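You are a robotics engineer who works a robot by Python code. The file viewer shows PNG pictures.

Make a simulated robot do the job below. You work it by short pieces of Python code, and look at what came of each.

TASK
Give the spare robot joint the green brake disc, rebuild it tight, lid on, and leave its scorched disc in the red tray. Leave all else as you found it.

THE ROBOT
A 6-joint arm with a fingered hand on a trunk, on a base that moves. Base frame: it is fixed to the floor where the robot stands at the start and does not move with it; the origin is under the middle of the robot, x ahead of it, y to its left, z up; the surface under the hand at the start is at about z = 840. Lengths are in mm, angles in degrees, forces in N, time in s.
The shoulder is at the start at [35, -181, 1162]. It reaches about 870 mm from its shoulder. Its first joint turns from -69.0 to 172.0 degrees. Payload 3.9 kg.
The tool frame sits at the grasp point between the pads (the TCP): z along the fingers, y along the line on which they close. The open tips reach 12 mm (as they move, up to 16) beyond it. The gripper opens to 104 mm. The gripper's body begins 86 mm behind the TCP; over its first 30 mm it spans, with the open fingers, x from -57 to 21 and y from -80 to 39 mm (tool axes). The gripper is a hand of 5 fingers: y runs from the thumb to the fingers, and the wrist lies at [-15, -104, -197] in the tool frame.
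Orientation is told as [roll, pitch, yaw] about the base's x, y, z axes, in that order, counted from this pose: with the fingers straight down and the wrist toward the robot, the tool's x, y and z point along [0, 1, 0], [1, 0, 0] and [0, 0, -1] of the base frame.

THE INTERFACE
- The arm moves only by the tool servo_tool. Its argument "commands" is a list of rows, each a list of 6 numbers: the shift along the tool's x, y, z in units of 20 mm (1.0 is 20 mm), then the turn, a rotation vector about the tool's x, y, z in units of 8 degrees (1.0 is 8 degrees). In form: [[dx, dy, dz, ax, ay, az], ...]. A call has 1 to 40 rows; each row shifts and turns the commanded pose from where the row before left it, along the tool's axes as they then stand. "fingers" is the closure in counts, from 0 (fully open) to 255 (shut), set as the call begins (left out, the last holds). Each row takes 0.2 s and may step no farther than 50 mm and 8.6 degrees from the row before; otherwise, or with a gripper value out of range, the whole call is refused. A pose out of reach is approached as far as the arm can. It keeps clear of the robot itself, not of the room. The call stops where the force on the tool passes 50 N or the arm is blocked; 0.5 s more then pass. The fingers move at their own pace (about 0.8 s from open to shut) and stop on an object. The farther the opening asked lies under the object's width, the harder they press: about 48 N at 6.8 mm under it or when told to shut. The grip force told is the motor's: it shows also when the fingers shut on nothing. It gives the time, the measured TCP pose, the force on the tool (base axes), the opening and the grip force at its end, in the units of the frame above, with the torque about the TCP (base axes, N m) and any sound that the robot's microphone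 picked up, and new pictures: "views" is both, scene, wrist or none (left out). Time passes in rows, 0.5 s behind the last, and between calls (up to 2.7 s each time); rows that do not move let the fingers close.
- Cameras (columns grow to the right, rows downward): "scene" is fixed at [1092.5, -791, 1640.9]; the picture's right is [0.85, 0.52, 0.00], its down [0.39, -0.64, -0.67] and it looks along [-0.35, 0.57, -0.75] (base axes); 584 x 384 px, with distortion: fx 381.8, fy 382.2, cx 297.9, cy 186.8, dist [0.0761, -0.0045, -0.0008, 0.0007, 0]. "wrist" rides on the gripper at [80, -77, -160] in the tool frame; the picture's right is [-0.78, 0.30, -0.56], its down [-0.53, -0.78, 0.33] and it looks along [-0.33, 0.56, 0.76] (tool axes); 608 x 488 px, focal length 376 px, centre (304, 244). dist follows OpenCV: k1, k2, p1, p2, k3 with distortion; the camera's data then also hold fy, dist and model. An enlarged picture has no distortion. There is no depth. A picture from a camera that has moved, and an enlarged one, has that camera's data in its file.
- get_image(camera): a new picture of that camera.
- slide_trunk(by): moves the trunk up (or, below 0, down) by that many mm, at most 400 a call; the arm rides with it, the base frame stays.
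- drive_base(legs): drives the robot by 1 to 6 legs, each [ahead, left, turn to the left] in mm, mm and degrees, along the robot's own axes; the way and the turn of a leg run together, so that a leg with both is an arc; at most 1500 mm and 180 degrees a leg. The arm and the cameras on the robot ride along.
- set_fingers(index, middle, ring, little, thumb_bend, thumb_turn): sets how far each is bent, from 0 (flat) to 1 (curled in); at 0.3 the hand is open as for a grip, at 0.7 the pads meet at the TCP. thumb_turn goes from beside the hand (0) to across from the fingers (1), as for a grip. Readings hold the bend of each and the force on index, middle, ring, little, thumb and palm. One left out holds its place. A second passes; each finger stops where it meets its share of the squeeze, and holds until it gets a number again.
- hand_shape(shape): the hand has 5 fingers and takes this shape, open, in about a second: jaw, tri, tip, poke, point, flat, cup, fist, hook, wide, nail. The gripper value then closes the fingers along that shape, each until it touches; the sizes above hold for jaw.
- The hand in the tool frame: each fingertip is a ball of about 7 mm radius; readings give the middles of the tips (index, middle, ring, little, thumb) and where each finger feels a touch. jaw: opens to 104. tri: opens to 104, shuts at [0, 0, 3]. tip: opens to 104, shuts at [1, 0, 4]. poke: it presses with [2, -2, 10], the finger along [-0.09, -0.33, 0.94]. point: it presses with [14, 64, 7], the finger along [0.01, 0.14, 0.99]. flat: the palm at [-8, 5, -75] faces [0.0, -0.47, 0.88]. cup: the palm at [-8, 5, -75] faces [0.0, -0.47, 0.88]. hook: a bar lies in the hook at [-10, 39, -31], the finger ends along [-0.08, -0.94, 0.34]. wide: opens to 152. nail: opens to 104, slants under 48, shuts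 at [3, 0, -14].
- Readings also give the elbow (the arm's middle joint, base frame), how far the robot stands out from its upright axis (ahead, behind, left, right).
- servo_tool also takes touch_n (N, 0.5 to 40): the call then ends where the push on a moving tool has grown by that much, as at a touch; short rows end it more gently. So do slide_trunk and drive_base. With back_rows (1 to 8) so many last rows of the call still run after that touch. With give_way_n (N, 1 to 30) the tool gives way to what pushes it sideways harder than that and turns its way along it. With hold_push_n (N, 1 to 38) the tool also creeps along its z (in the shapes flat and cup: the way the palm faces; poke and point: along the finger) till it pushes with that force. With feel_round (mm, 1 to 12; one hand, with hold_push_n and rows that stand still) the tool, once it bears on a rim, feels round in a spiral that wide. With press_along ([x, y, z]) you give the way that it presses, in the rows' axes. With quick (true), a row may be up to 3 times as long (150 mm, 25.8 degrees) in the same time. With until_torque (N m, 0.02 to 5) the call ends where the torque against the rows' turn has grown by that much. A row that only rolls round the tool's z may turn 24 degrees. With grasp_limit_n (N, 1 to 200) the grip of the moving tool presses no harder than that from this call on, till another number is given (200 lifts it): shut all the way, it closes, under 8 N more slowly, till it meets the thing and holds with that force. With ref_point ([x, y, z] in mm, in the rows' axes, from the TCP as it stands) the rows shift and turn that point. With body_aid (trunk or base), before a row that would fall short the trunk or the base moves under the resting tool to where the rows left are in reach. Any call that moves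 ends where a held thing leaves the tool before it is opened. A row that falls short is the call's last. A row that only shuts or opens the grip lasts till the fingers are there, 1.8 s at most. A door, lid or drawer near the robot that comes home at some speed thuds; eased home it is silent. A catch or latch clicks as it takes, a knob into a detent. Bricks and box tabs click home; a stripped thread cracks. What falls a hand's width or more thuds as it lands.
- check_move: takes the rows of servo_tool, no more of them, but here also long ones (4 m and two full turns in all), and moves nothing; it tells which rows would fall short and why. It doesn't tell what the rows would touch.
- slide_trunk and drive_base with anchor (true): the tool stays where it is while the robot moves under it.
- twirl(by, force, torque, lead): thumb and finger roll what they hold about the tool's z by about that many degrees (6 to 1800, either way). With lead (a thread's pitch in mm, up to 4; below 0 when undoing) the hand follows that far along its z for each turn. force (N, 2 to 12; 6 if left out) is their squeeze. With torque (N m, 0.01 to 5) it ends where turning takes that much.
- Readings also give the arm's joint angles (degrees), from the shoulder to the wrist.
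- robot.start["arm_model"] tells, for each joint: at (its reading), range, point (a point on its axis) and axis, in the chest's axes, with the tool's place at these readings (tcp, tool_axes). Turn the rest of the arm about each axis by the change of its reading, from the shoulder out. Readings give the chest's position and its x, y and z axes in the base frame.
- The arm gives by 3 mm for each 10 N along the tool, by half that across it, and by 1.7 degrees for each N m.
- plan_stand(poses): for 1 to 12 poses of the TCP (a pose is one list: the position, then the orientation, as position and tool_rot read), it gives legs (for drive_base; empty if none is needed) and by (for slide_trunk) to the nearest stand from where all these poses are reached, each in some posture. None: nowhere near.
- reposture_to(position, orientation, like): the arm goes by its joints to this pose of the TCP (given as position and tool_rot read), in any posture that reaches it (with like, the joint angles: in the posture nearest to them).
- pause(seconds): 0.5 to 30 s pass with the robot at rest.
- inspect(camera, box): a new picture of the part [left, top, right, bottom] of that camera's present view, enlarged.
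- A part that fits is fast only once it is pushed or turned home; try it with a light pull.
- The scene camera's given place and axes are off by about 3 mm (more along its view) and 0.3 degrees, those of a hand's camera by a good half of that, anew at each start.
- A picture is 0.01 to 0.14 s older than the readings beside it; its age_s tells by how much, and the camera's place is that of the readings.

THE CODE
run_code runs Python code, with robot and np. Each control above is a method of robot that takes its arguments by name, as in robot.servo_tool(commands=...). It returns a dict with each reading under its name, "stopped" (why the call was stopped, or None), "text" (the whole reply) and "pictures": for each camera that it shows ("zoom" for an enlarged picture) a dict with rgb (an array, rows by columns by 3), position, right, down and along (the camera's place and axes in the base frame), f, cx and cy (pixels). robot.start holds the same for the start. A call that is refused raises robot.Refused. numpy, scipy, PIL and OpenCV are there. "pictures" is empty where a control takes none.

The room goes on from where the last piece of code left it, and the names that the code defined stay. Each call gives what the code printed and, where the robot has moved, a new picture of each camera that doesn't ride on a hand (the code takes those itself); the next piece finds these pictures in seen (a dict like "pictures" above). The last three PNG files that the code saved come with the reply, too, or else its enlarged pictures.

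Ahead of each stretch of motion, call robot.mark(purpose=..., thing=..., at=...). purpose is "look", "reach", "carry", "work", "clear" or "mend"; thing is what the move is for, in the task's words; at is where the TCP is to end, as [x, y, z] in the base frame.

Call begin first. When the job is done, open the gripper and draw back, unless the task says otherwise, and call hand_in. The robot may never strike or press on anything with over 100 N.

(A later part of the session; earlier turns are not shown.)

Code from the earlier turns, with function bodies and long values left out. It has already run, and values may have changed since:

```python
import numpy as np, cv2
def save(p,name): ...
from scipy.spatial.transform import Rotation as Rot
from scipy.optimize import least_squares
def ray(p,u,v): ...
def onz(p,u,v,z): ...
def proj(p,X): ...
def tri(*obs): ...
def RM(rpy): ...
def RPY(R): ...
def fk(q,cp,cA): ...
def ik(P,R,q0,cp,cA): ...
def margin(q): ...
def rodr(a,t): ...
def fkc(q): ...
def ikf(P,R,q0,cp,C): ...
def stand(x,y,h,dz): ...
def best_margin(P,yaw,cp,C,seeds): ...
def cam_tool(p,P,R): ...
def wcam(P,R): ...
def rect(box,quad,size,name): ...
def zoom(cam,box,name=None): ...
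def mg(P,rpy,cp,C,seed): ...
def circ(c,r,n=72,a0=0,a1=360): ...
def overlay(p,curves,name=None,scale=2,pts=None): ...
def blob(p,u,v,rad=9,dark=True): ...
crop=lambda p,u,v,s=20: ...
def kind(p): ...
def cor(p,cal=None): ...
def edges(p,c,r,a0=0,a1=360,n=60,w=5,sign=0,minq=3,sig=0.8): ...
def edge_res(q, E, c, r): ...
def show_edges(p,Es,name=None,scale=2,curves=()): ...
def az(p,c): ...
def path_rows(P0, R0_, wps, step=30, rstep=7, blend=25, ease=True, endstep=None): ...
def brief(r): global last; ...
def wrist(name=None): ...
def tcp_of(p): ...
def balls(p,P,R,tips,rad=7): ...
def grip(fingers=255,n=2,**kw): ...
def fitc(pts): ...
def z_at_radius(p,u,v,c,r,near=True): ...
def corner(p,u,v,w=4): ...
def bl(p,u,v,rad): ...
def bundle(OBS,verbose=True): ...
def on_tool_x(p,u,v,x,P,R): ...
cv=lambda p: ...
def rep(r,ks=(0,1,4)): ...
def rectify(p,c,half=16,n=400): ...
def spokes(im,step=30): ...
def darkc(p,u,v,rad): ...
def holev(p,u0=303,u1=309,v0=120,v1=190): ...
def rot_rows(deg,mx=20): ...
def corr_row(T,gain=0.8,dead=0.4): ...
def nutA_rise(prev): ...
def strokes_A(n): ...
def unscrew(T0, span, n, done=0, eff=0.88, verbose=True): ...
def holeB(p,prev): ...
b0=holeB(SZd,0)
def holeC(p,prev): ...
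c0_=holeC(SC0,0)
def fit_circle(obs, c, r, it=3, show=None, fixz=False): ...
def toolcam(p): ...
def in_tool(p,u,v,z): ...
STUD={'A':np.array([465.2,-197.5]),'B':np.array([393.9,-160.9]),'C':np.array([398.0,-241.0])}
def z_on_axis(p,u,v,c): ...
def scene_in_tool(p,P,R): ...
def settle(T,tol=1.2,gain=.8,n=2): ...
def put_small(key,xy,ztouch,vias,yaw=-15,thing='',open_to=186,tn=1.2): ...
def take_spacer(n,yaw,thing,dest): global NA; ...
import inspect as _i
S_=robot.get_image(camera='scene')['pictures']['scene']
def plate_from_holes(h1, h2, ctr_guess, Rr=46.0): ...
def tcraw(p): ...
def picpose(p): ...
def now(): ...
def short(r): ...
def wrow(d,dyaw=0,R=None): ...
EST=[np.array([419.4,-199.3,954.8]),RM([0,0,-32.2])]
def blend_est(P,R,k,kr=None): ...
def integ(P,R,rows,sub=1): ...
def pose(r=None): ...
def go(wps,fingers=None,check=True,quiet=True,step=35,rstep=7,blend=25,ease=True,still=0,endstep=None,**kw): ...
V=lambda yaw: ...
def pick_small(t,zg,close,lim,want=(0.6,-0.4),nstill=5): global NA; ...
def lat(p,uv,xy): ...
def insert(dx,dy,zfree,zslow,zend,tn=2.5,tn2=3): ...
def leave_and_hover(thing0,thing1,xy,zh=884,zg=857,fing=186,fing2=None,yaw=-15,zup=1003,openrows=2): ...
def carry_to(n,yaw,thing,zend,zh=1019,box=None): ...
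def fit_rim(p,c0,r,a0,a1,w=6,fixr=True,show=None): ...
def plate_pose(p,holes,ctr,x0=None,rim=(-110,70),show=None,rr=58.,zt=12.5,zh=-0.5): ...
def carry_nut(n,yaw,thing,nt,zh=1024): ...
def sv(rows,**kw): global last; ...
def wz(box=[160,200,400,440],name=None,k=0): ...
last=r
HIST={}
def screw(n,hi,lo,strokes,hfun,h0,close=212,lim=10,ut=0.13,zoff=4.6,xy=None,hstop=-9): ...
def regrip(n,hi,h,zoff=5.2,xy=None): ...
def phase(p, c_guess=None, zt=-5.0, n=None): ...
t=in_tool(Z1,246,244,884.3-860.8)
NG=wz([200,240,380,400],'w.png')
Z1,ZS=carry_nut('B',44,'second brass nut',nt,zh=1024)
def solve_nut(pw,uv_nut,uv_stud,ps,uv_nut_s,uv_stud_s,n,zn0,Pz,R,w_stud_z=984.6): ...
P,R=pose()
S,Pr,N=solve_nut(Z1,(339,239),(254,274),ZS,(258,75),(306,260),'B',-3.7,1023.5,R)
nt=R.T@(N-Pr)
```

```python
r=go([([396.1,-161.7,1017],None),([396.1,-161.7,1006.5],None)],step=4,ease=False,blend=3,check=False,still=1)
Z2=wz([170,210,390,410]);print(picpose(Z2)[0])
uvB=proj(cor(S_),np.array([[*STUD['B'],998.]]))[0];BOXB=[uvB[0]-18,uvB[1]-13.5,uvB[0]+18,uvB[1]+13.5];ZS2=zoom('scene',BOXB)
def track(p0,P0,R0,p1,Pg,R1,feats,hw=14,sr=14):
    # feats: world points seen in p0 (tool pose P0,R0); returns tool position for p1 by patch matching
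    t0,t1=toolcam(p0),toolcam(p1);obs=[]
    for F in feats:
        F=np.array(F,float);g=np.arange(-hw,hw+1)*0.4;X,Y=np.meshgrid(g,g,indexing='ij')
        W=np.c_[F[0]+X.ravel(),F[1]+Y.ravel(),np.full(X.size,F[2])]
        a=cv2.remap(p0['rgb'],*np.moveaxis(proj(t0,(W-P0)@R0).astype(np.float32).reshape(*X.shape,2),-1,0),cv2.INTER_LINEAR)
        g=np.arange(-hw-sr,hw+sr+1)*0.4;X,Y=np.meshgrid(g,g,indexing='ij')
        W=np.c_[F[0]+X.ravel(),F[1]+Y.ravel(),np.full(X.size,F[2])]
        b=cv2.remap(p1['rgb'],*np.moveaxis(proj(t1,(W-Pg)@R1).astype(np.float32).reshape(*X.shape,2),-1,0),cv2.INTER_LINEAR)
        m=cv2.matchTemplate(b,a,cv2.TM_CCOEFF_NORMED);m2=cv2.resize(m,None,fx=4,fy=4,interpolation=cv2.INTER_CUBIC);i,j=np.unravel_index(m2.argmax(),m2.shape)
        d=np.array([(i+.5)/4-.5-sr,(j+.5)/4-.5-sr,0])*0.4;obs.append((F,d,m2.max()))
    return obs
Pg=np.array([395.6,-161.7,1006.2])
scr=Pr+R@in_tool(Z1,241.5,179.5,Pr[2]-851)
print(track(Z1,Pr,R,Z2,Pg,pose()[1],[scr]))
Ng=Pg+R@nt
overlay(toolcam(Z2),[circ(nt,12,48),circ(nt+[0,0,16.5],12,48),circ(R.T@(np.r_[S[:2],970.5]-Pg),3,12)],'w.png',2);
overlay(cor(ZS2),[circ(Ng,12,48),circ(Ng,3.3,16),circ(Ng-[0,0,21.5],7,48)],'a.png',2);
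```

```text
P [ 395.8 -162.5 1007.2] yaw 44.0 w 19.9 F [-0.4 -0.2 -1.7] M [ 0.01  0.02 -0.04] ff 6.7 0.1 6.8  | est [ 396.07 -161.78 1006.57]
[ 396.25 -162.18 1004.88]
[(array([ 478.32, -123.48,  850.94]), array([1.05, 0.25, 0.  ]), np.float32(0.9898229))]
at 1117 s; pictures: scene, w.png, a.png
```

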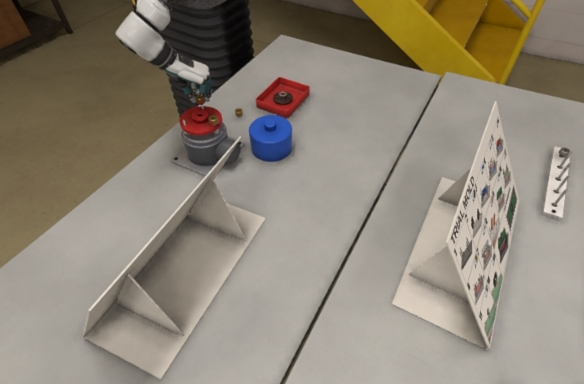

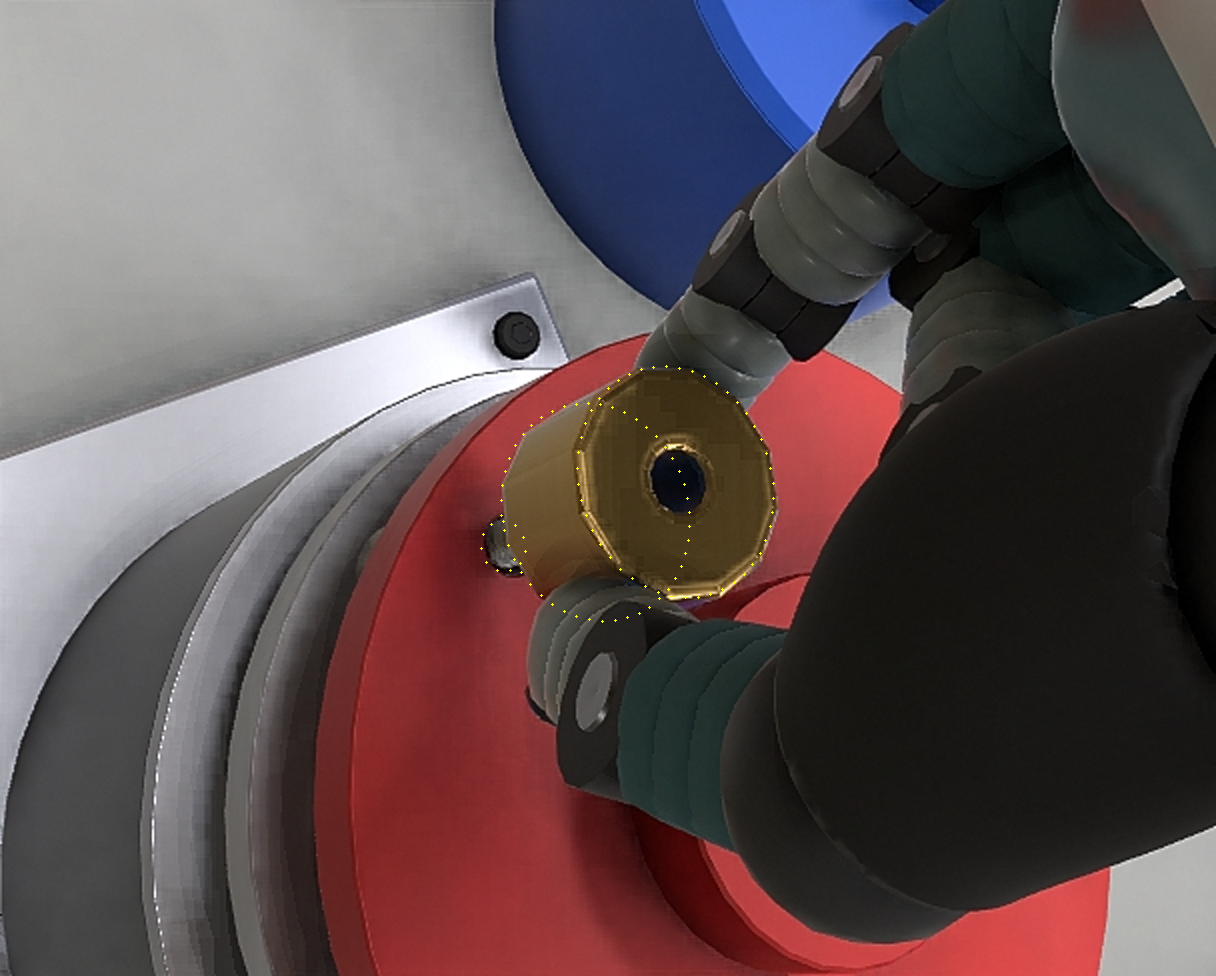

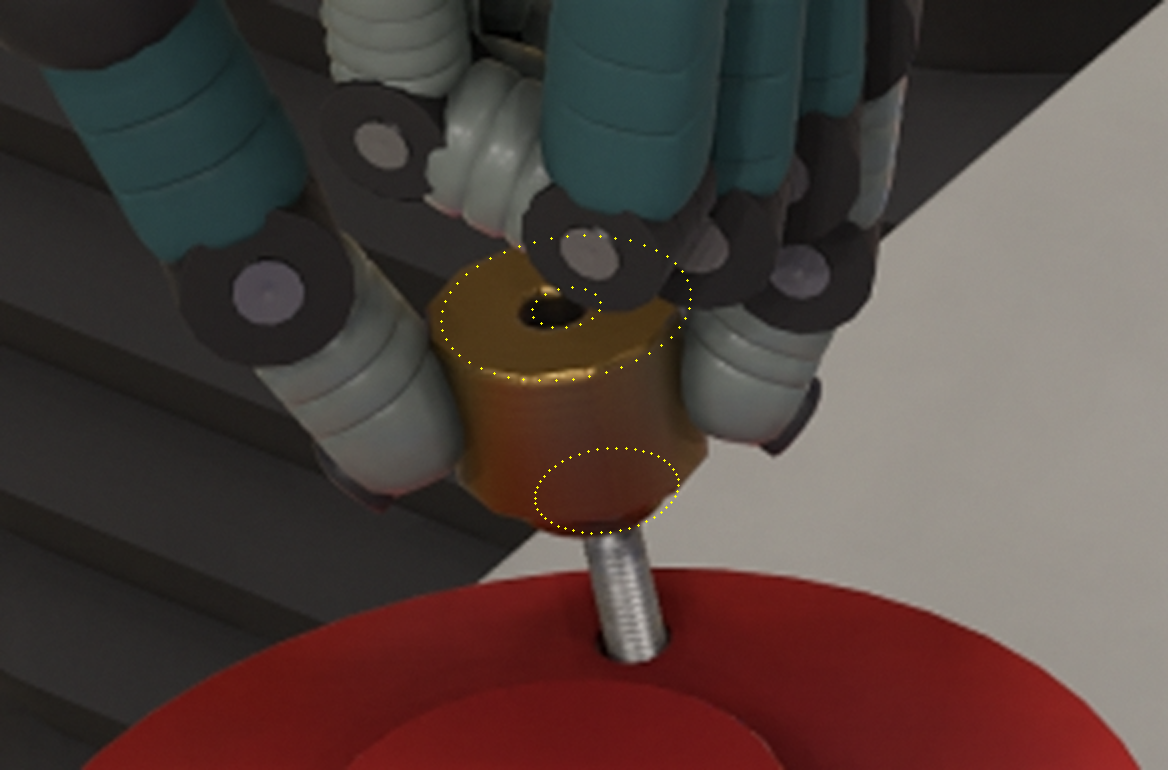

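```python
R=pose()[1]
r=sv([wrow([0.9,0.5,-0.7],0,R)]+[[0,0,1.3/20,0,0,0]]*13,touch_n=2.5);print(short(r),EST[0])
Z1=wz([170,210,390,410],'w.png');print(picpose(Z1)[0]);ZS=zoom('scene',BOXB,'a.png')
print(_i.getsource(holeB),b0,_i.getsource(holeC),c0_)
```

```text
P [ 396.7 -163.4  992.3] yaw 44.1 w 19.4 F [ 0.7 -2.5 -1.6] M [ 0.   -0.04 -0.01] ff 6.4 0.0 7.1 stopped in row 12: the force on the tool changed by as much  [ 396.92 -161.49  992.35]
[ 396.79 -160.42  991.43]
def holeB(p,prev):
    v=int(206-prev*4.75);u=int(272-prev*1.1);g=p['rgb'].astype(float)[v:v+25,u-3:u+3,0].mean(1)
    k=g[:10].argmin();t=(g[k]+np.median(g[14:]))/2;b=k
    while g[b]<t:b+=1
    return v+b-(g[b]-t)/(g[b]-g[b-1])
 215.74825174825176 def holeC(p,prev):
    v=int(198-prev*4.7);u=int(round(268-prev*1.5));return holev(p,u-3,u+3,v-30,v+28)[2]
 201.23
at 1120 s; pictures: scene, w.png, a.png
```

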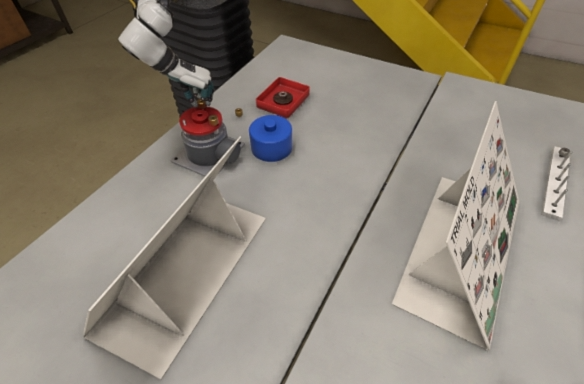

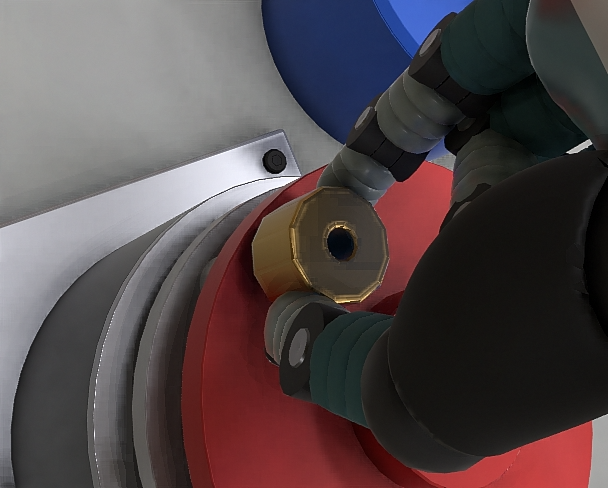

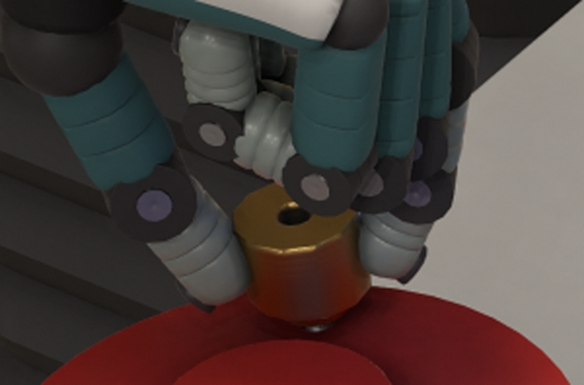

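```python
def nutB_rise(prev):
    p=zoom('scene',[190,92,215,111]);return (b0-holeB(p,prev))/4.75,p
def nutC_rise(prev):
    p=zoom('scene',[172,108,197,127]);return (c0_-holeC(p,prev))/4.7+0.12,p
def screw(n,hi,lo,strokes,hfun,h0,close=212,lim=10,ut=0.12,zoff=4.6,xy=None,hstop=-9,at='lo',hut=0.4):
    S=STUD[n] if xy is None else xy;h=h0
    for i in range(strokes):
        P,R=pose();Pm=np.array(last['position'])
        T=np.r_[S,992.4+max(h,0)-zoff]
        e=T-(0.8*P+0.2*Pm);e=np.where(np.abs(e)<0.4,0,e)*0.6
        yest=np.degrees(np.arctan2(R[1,1],R[0,1]))
        tilt=np.degrees(Rot.from_matrix(R.T@RM(V(yest))).as_rotvec())[:2]
        first=[float(a) for a in np.r_[R.T@e/20,np.where(np.abs(tilt)>.25,tilt,0)/8,0]]
        r=sv([[0]*6,first]+rot_rows(hi-yest,22),fingers=178)
        if r['stopped'] or max(r['finger forces'])>3: print('back swing',short(r));return h,False
        p=None;hn=h
        if at=='hi': hn,p=hfun(h)
        kw=dict(until_torque=ut) if h<hut else {}
        r=sv([[0]*6]*3+rot_rows(lo-hi,21),fingers=close,grasp_limit_n=lim,**kw)
        if at=='lo' and abs(r['tool_rot'][2]-lo)<12: hn,p=hfun(h)
        HIST.setdefault(n,[]).append(hn)
        print(i,r['clock'],'h %.2f'%hn,short(r),[l for l in r['text'].split('\n') if 'heard' in l] or '')
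        if p is not None: save(p,'a.png')
        if abs(hn-h)<0.6: h=hn
        if r['stopped'] or min(r['finger forces'][0],r['finger forces'][4])<1.5 or np.linalg.norm(r['ft_force'])>10 or abs(r['moment'][2])>0.12 or 'heard' in r['text']: return h,False
        if h<hstop: break
    return h,True
print('rise',nutB_rise(3.7)[0])
nt=in_tool(Z1,341.5,243,-4.0);print(nt)
robot.mark(purpose='work',thing='second brass nut',at=[393.9,-160.9,988])
def first_stroke(deg,nt):
    global last
    rows=[[0]*6]+rot_rows(deg,10);P,R=pose();rp=np.array([nt[0],nt[1],0.])
    r=robot.servo_tool(commands=rows,hold_push_n=2,ref_point=[float(a) for a in rp]);last=r;print(short(r),[l for l in r['text'].split('\n') if 'heard' in l] or '')
    R2=R@Rot.from_euler('z',-deg,degrees=True).as_matrix();P2=P+R@rp-R2@rp
    EST[0]=np.r_[0.7*P2[:2]+0.3*np.array(r['position'][:2]),r['position'][2]];EST[1]=R2
    return r
r=first_stroke(-58,nt)
if not r['stopped']:
    hB,ok=screw('B',46,-15,4,nutB_rise,3.6,at='hi')
Z1=wz([200,240,380,400],'w.png')
```

```text
rise 3.9017470478365737
[ 1.35 -1.33 -4.  ]
P [ 393.7 -162.5  990.8] yaw -14.0 w 20.7 F [-0.2 -4.3  0.1] M [-0.01 -0.04  0.02] ff 7.3 0.1 6.5  
0 1127.0 h 3.70 P [ 394.5 -160.1  990.6] yaw -14.9 w 20.4 F [ 2.1 -2.7  0.1] M [ 0.   -0.02  0.09] ff 8.8 0.0 6.9  
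1 1132.2 h 3.65 P [ 395.  -161.3  992.2] yaw -14.9 w 20.2 F [ 0.  -1.2  0.2] M [0.   0.01 0.01] ff 3.2 0.0 3.5  
2 1137.2 h 3.47 P [ 394.6 -159.9  991.1] yaw -15.0 w 20.4 F [-0.5 -3.3 -0.5] M [-0.01 -0.05  0.  ] ff 8.6 0.1 7.9  
3 1142.5 h 3.30 P [ 393.5 -159.7  992.2] yaw -14.8 w 19.5 F [ 2.  -1.4  0.9] M [-0.03  0.    0.01] ff 9.5 0.0 6.9
at 1142 s; pictures: scene, a.png, w.png
```

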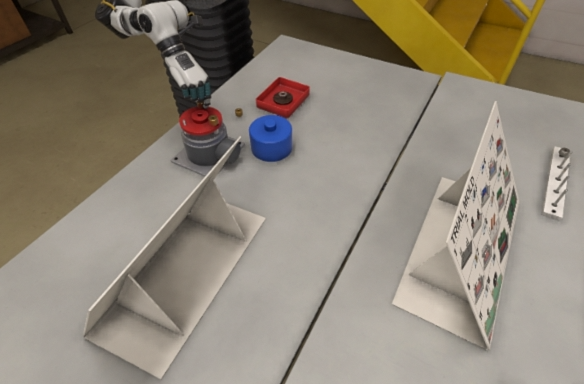

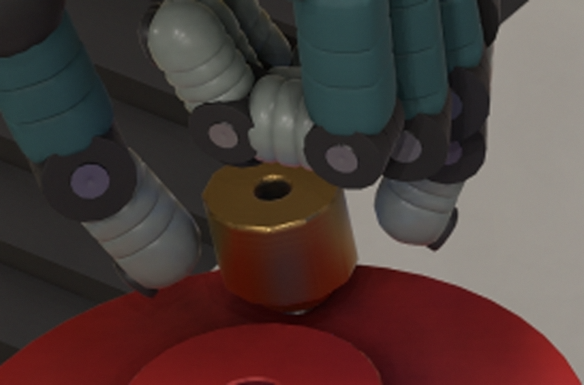

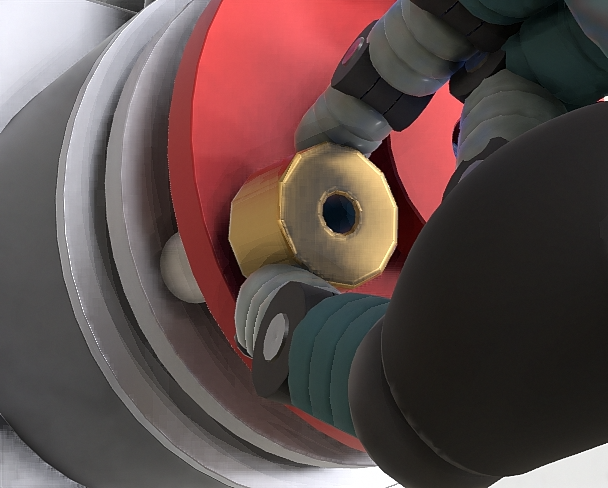

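```python
hB,ok=screw('B',46,-15,34,nutB_rise,hB,at='hi',xy=np.array([394.1,-161.5]))
Z1=wz([200,240,380,400],'w.png')
```

```text
0 1147.2 h 3.23 P [ 394.  -160.7  990.2] yaw -14.9 w 20.2 F [-2.1 -0.8 -0.3] M [0.04 0.01 0.04] ff 7.5 0.0 8.3  
1 1152.4 h 3.08 P [ 392.6 -159.7  991.4] yaw -14.9 w 19.4 F [ 1.1 -2.3  0.3] M [-0.02  0.01  0.03] ff 9.0 0.0 7.4  
2 1157.6 h 2.97 P [ 393.8 -160.4  989.6] yaw -14.9 w 19.0 F [ 2.6 -1.5  0.1] M [-0.03  0.02 -0.01] ff 7.7 0.0 4.8  
3 1162.8 h 2.81 P [ 393.6 -160.4  990.4] yaw -14.9 w 18.7 F [ 1.7 -3.   0.1] M [-0.05  0.   -0.01] ff 8.9 0.0 7.4  
4 1168.1 h 2.76 P [ 393.4 -162.1  988.8] yaw -15.2 w 20.5 F [ 1.7 -0.5  0.4] M [ 0.03 -0.01  0.05] ff 8.5 0.0 6.6  
5 1173.2 h 2.60 P [ 393.1 -161.8  990.8] yaw -15.1 w 19.6 F [-1.5 -0.3  0.5] M [-0.02 -0.02  0.04] ff 8.3 0.0 9.1  
6 1178.5 h 2.46 P [ 394.3 -159.9  990.5] yaw -15.1 w 19.2 F [ 1.  -2.6 -0.5] M [0.05 0.03 0.06] ff 7.9 0.0 6.5  
7 1183.8 h 2.35 P [ 394.4 -160.6  990.4] yaw -14.9 w 19.2 F [2.6 0.2 1. ] M [-0.01  0.   -0.02] ff 8.9 0.0 6.7  
8 1189.8 h 2.30 P [ 394.9 -161.8  992.3] yaw -14.7 w 18.5 F [ 0.5  0.8 -0.1] M [ 0.   -0.02  0.  ] ff 3.4 0.0 3.2  
9 1195.4 h 2.17 P [ 394.2 -160.9  990.7] yaw -15.0 w 16.7 F [ 2.4  0.8 -0.6] M [ 0.   -0.01  0.03] ff 6.9 0.1 3.9  
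10 1200.9 h 1.95 P [ 393.9 -160.   991.8] yaw -15.3 w 19.7 F [1.6 1.7 0.2] M [ 0.   -0.01  0.02] ff 8.9 0.0 8.0  
11 1205.9 h 1.87 P [ 393.5 -161.   990.1] yaw -14.9 w 19.1 F [2.1 0.1 0.2] M [-0.02  0.02  0.03] ff 9.2 0.0 7.5  
12 1211.3 h 1.82 P [ 392.6 -161.5  989.4] yaw -15.1 w 19.3 F [3.8 0.  0.8] M [ 0.01 -0.03  0.02] ff 9.5 0.0 5.9  
13 1217.2 h 1.58 P [ 393.9 -162.6  990.3] yaw -15.0 w 20.2 F [ 2.4 -0.1 -0.1] M [-0.02 -0.03 -0.01] ff 7.7 0.0 5.6  
14 1222.5 h 1.46 P [ 392.8 -162.1  988.8] yaw -15.1 w 23.6 F [ 0.7 -2.2  0.3] M [-0.01 -0.07  0.01] ff 7.9 0.0 6.9  
15 1227.7 h 1.38 P [ 391.4 -164.   990.1] yaw -15.1 w 21.1 F [ 1.2 -0.9  1.3] M [ 0.03 -0.04  0.02] ff 8.7 0.0 7.4  
16 1232.4 h 1.16 P [ 392.8 -161.3  988.4] yaw -15.0 w 21.9 F [ 0.1 -2.8 -0.1] M [-0.03 -0.01 -0.01] ff 9.1 0.1 8.1  
17 1237.5 h 1.00 P [ 393.7 -160.7  988.6] yaw -14.8 w 22.1 F [ 2.2 -1.6  0.3] M [ 0.04 -0.01  0.03] ff 8.9 0.0 6.5  
18 1243.6 h 0.92 P [ 393.7 -162.8  989.5] yaw -14.9 w 20.8 F [-1.9 -0.4  0.6] M [-0.02  0.03  0.  ] ff 2.7 0.1 4.2  
19 1249.2 h 0.80 P [ 393.  -161.   988.9] yaw -15.2 w 22.0 F [ 2.5 -1.3 -0.1] M [-0.02  0.02  0.  ] ff 9.1 0.0 6.6  
20 1254.4 h 0.58 P [ 393.8 -161.3  989.6] yaw -15.2 w 21.7 F [-1.3 -0.5  0.5] M [ 0.   -0.04  0.01] ff 7.6 0.1 9.1  
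21 1259.8 h 0.52 P [ 393.8 -160.7  989.4] yaw -14.8 w 21.4 F [ 2.8 -0.2 -0.3] M [0.04 0.03 0.02] ff 9.3 0.0 7.3  
22 1265.0 h 0.41 P [ 393.8 -160.3  987.1] yaw -15.2 w 21.3 F [ 3.6 -0.3  0.8] M [-0.02 -0.01  0.01] ff 8.8 0.0 6.4  
23 1270.1 h 0.28 P [ 394.1 -159.7  987.9] yaw -14.8 w 18.8 F [ 2.7 -1.7 -0.8] M [0.02 0.   0.01] ff 7.6 0.1 5.0  
24 1275.2 h 0.11 P [ 392.9 -161.7  987.3] yaw -14.7 w 19.0 F [ 1.4  0.  -0.2] M [-0.01  0.    0.01] ff 8.7 0.0 6.5  
25 1280.2 h 0.06 P [ 394.4 -160.   987.4] yaw -15.0 w 18.6 F [ 2.8 -0.8  0.4] M [0.02 0.02 0.06] ff 7.8 0.0 4.8  
26 1286.0 h -0.00 P [ 395.9 -161.   988.6] yaw -13.9 w 19.2 F [2.5 0.2 0.1] M [ 0.02 -0.03  0.15] ff 10.8 0.1 8.1 stopped in row 6: the torque grew by the amount asked; the c
at 1286 s; pictures: scene, a.png, w.png
```

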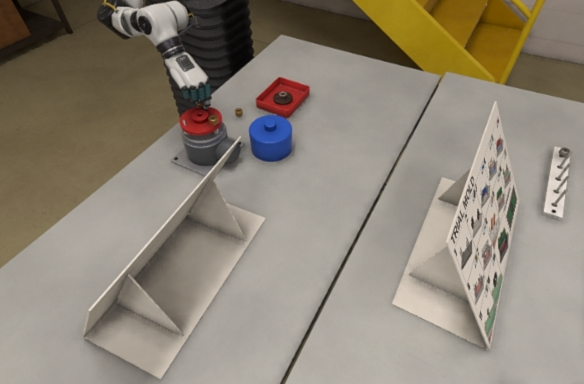

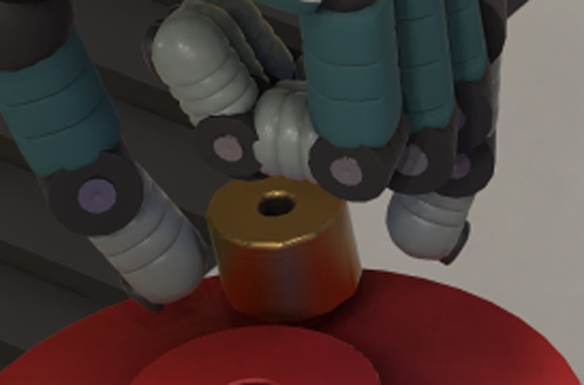

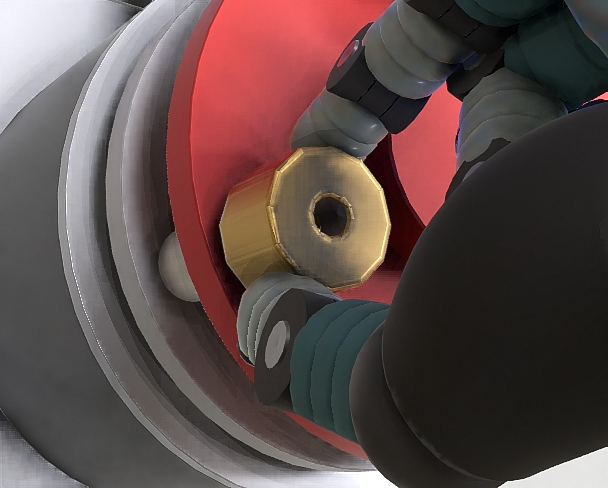

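```python
Z1=leave_and_hover('second brass nut','third brass nut',(386,-6.3),zh=884,zg=856,fing=178,fing2=166,zup=1012)
ZS=zoom('scene',[172,98,236,146],'a.png')
```

```text
P [ 394.5 -162.9 1013.9] yaw -14.1 w 31.6 F [-0.6  0.3 -0.5] M [0.01 0.01 0.01] ff 0.0 0.0 0.0  | est [ 394.66 -161.6  1012.19]
P [386.3  -6.9 883.1] yaw -15.6 w 37.2 F [0.  0.1 0.7] M [0.01 0.   0.01] ff 0.0 0.1 0.0  | est [386.03  -6.36 883.91]
[386.52  -5.32 881.92] [386.03  -6.36 883.91]
at 1291 s; pictures: scene, w.png, a.png
```

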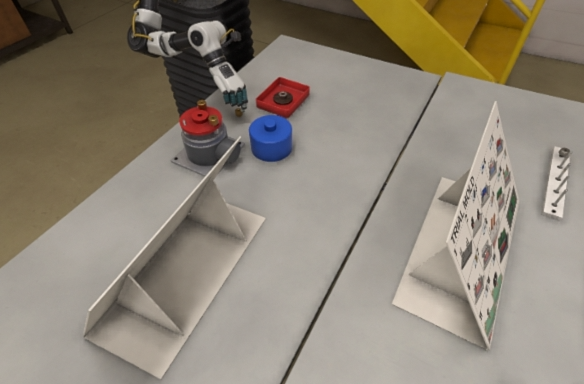

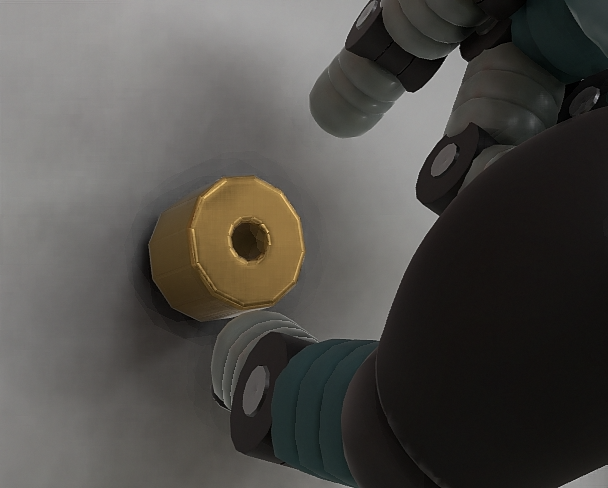

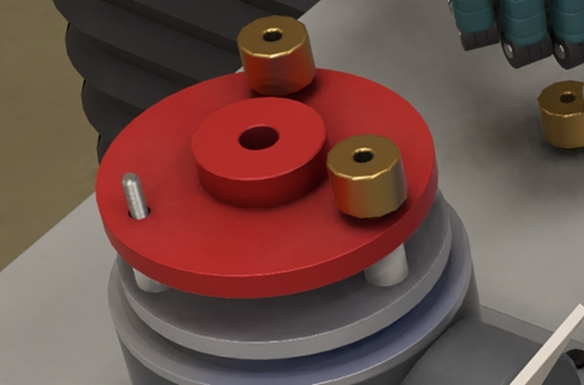

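```python
P,R=pose()
t=in_tool(Z1,250,241,883-860.6);print(t,P+R@t)
r=pick_small(t,856.5,210,8,want=(0.0,-0.3),nstill=4)
NG=wz([200,240,380,400],'b.png');print(picpose(NG)[0],EST[0])
if r and min(r['finger forces'][0],r['finger forces'][4])>2:
    Z1,ZS=carry_nut('C',4,'third brass nut',np.array([0.6,-0.6]),zh=1025)
```

```text
[-0.04 -0.52 22.4 ] [385.54  -6.27 861.51]
P [387.4  -6.2 857.7] yaw -15.6 w 37.2 F [ 0.9  0.7 -0.3] M [ 0.01 -0.03  0.01] ff 0.1 0.0 0.0  | est [385.97  -6.33 856.62]
P [387.4  -6.1 857.9] yaw -15.6 w 20.5 F [0.1 0.1 0.3] M [ 0.    0.01 -0.01] ff 6.3 0.0 6.4  [-0.3, 15.0, 4.3] [-0.5, -18.0, 3.1] [[0.9, 10.6, 4.7], None, None, None, [-0.7, -12.6, 3.5]]
[388.11  -4.71 857.46] [386.11  -6.31 856.75]
P [ 401.3 -242.  1024.8] yaw 3.5 w 21.2 F [-0.7  0.6 -1. ] M [ 0.   -0.02  0.  ] ff 6.5 0.1 6.5  | est [ 398.91 -241.6  1024.98]
[ 401.89 -241.47 1025.57] [ 398.91 -241.6  1024.98]
at 1298 s; pictures: scene, b.png, w.png, a.png
```

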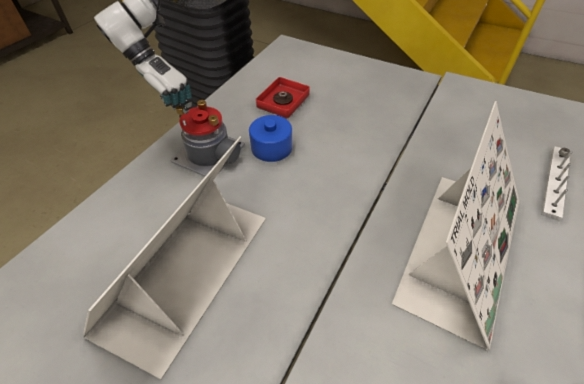

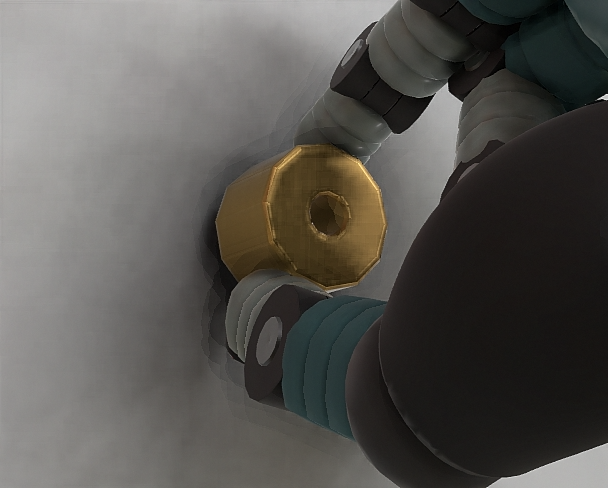

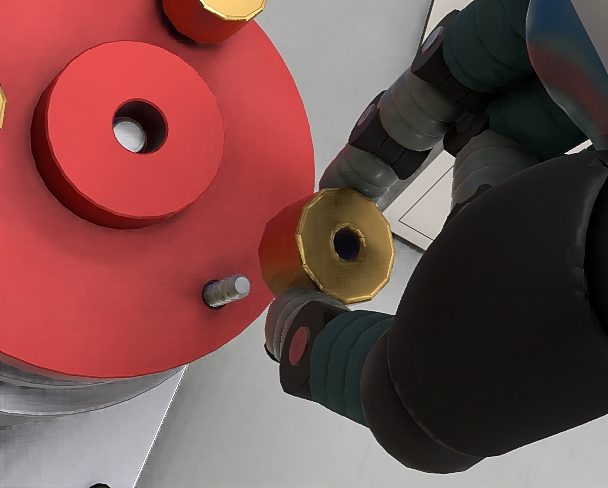

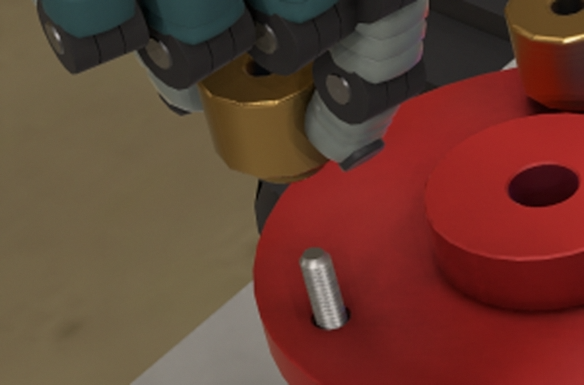

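```python
P,R=pose()
S,Pr,N=solve_nut(Z1,(347.5,243),(242,285),ZS,(261,68),(315,254),'C',-3.2,1025.1,R)
nt=R.T@(N-Pr)
overlay(toolcam(Z1),[circ(nt,12,48),circ(nt+[0,0,16.5],12,48),circ(R.T@(S-Pr),2,12)],'w.png',2);
overlay(cor(ZS),[circ(N,12,48),circ(N-[0,0,16.5],12,48),circ(N-[0,0,21.5],7,48)],'a.png',2);
```

```text
S [ 397.92 -240.52  984.6 ] P [ 400.17 -241.53 1025.43] N [ 399.5  -241.87 1029.14] nut tool [-0.29 -0.69 -3.71] err [-1.58  1.35] res [ 0.48  1.31 -0.56 -1.53  0.41 -0.51  1.79 -0.32]
at 1298 s; pictures: w.png, a.png
```

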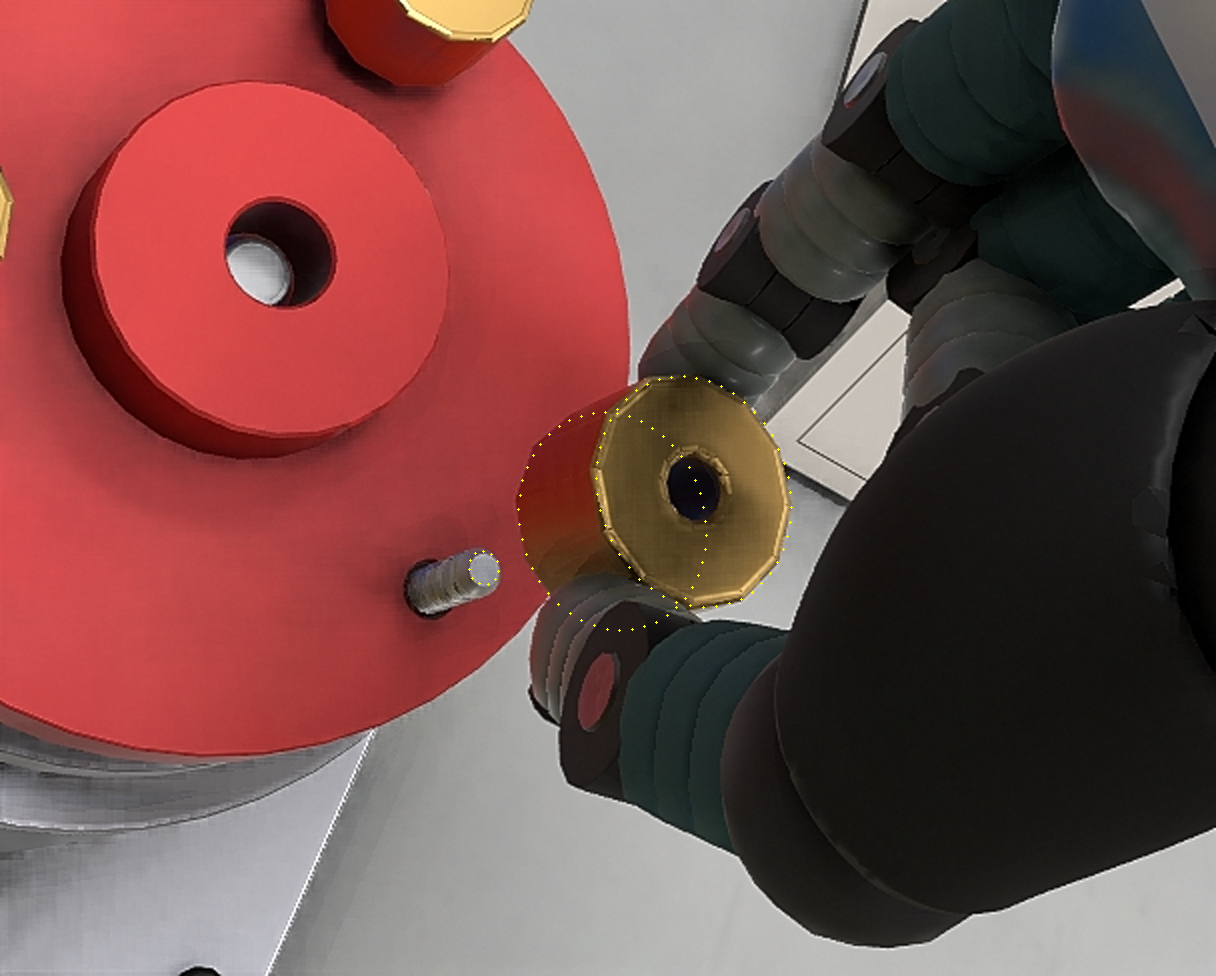

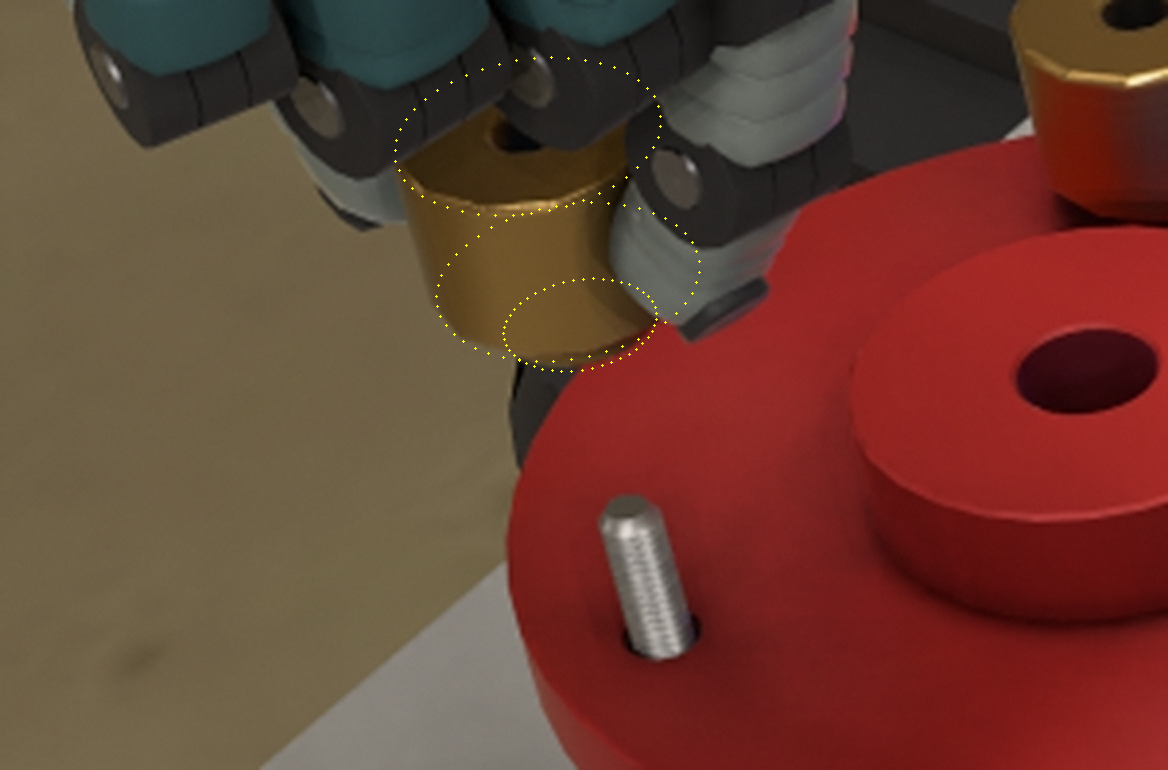

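```python
r=go([([398.4,-240.4,1017],None),([398.4,-240.4,1006.3],None)],step=4,ease=False,blend=3,check=False,still=1)
Z2=wz([170,210,390,410]);print(picpose(Z2)[0])
uvC=proj(cor(S_),np.array([[*STUD['C'],998.]]))[0];BOXC=[uvC[0]-18,uvC[1]-13.5,uvC[0]+18,uvC[1]+13.5];ZS2=zoom('scene',BOXC)
Pg=np.array([398.7,-240.3,1006.3])
f1=Pr+R@in_tool(Z1,140,127,Pr[2]-983);f2=Pr+R@in_tool(Z1,213,294,Pr[2]-970.5)
print(track(Z1,Pr,R,Z2,Pg,pose()[1],[f1],hw=24))
Ng=Pg+R@nt
overlay(toolcam(Z2),[circ(nt,12,48),circ(nt+[0,0,16.5],12,48),circ(R.T@(f2-Pg),4,16),circ(R.T@(f1-Pg),6.5,24)],'w.png',2);
overlay(cor(ZS2),[circ(Ng,12,48),circ(Ng-[0,0,16.5],12,48),circ(Ng-[0,0,21.5],7,48)],'a.png',2);
```

```text
P [ 401.  -241.6 1007.6] yaw 3.5 w 21.2 F [-0.3  0.3 -1.3] M [-0.06 -0.03  0.01] ff 6.6 0.0 6.5  | est [ 398.66 -240.52 1006.43]
[ 399.85 -240.87 1007.48]
[(array([ 417.82, -199.82,  982.99]), array([-1.65,  0.95,  0.  ]), np.float32(0.98761094))]
at 1300 s; pictures: scene, w.png, a.png
```

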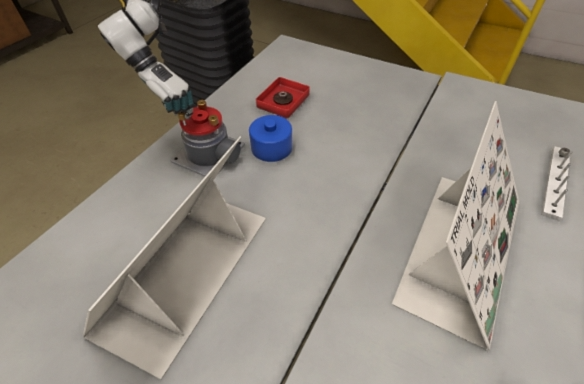

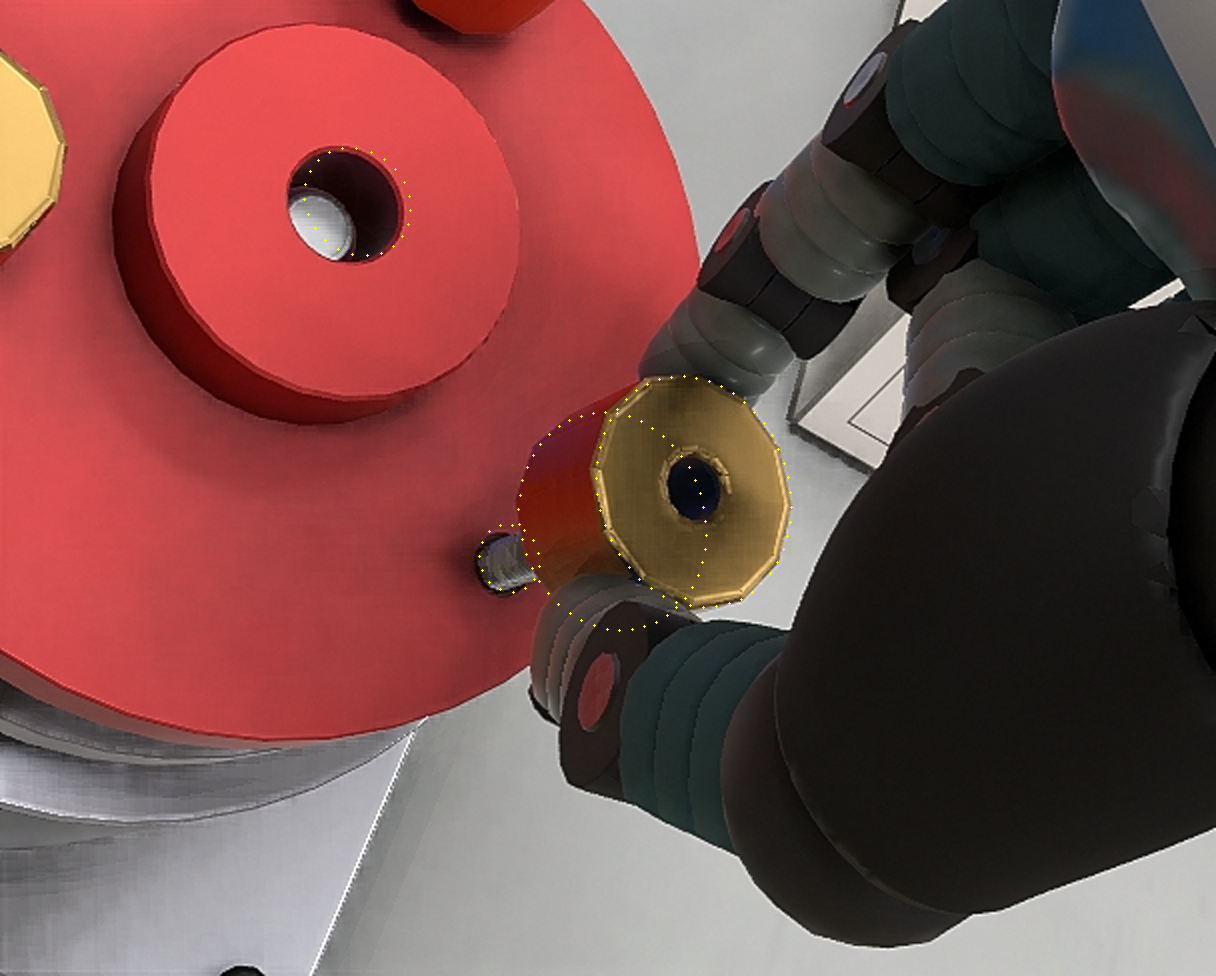

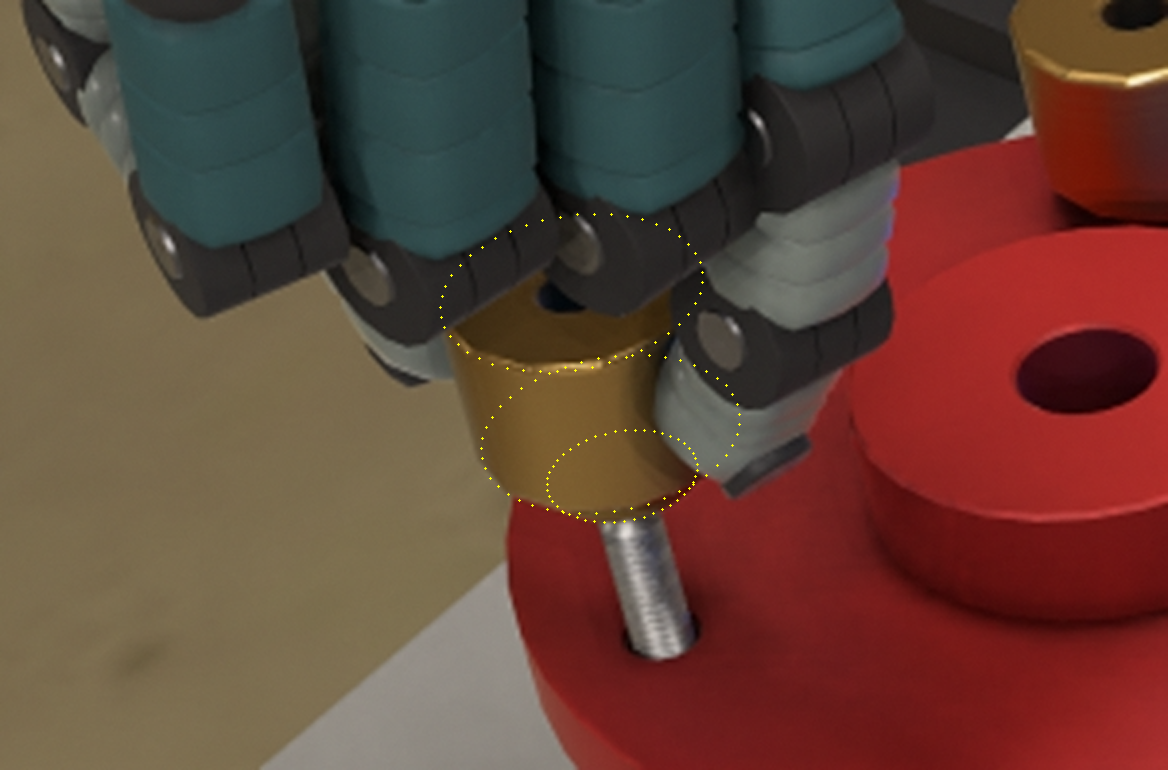

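```python
R=pose()[1]
r=sv([wrow([-1.2,0.8,-1.0],0,R)]+[[0,0,1.3/20,0,0,0]]*13,touch_n=2.5);print(short(r),EST[0])
Z1=wz([170,210,390,410],'w.png');print(picpose(Z1)[0]);ZS=zoom('scene',BOXC,'a.png')
```

```text
P [ 398.2 -241.8  992.6] yaw 3.5 w 21.6 F [ 2.5 -0.8 -0.4] M [-0.04 -0.02  0.  ] ff 7.3 0.0 6.1 stopped in row 13: the force on the tool changed by as much  [ 397.54 -239.93  992.56]
[ 398.34 -239.57  992.06]
at 1303 s; pictures: scene, w.png, a.png
```

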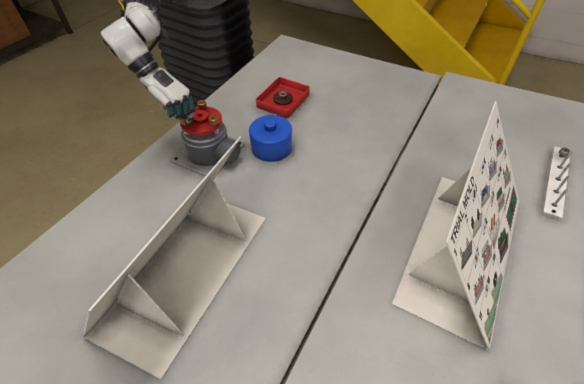

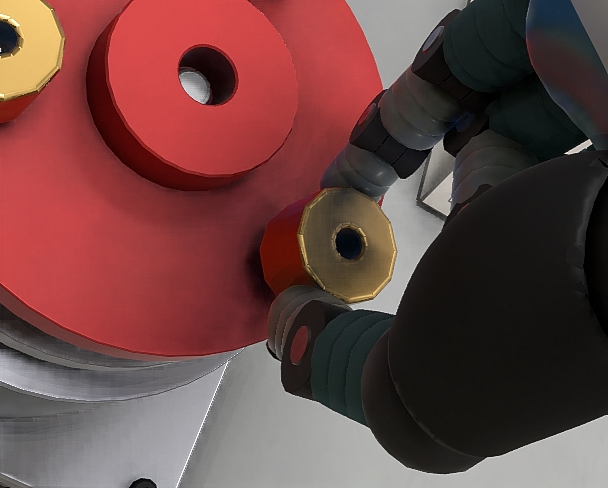

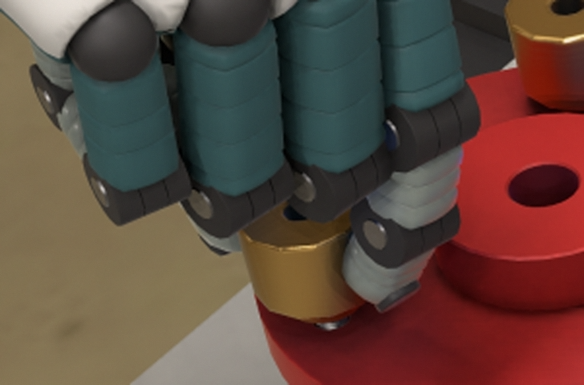

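```python
nt=in_tool(Z1,349,243,-3.9);print(nt)
robot.mark(purpose='work',thing='third brass nut',at=[398,-241,988])
r=first_stroke(-79,nt)
print('rise',nutC_rise(3.6)[0])
if not r['stopped']:
    hC,ok=screw('C',6,-76,3,nutC_rise,3.55,xy=np.array([398.2,-240.8]))
Z1=wz([200,240,380,400],'w.png')
```

```text
[-0.34 -0.39 -3.9 ]
P [ 397.9 -241.8  991.2] yaw -75.6 w 21.8 F [ 2.2 -1.7  2.7] M [-0.03 -0.02  0.03] ff 8.6 0.1 5.8  
rise 3.8157446808510587
0 1311.1 h 3.61 P [ 397.9 -241.7  989.9] yaw -76.3 w 20.4 F [-1.3 -0.5  0.9] M [ 0.01  0.   -0.01] ff 8.6 0.0 8.5  
1 1318.0 h 3.39 P [ 398.7 -241.6  990.2] yaw -76.3 w 22.5 F [0.3 1.2 1.6] M [0.   0.   0.02] ff 8.0 0.1 9.4  
2 1323.9 h 3.21 P [ 398.2 -242.2  991.3] yaw -76.3 w 18.8 F [ 0.6 -1.7  0.1] M [-0.01 -0.04  0.  ] ff 8.5 0.0 7.0
at 1324 s; pictures: scene, a.png, w.png
```

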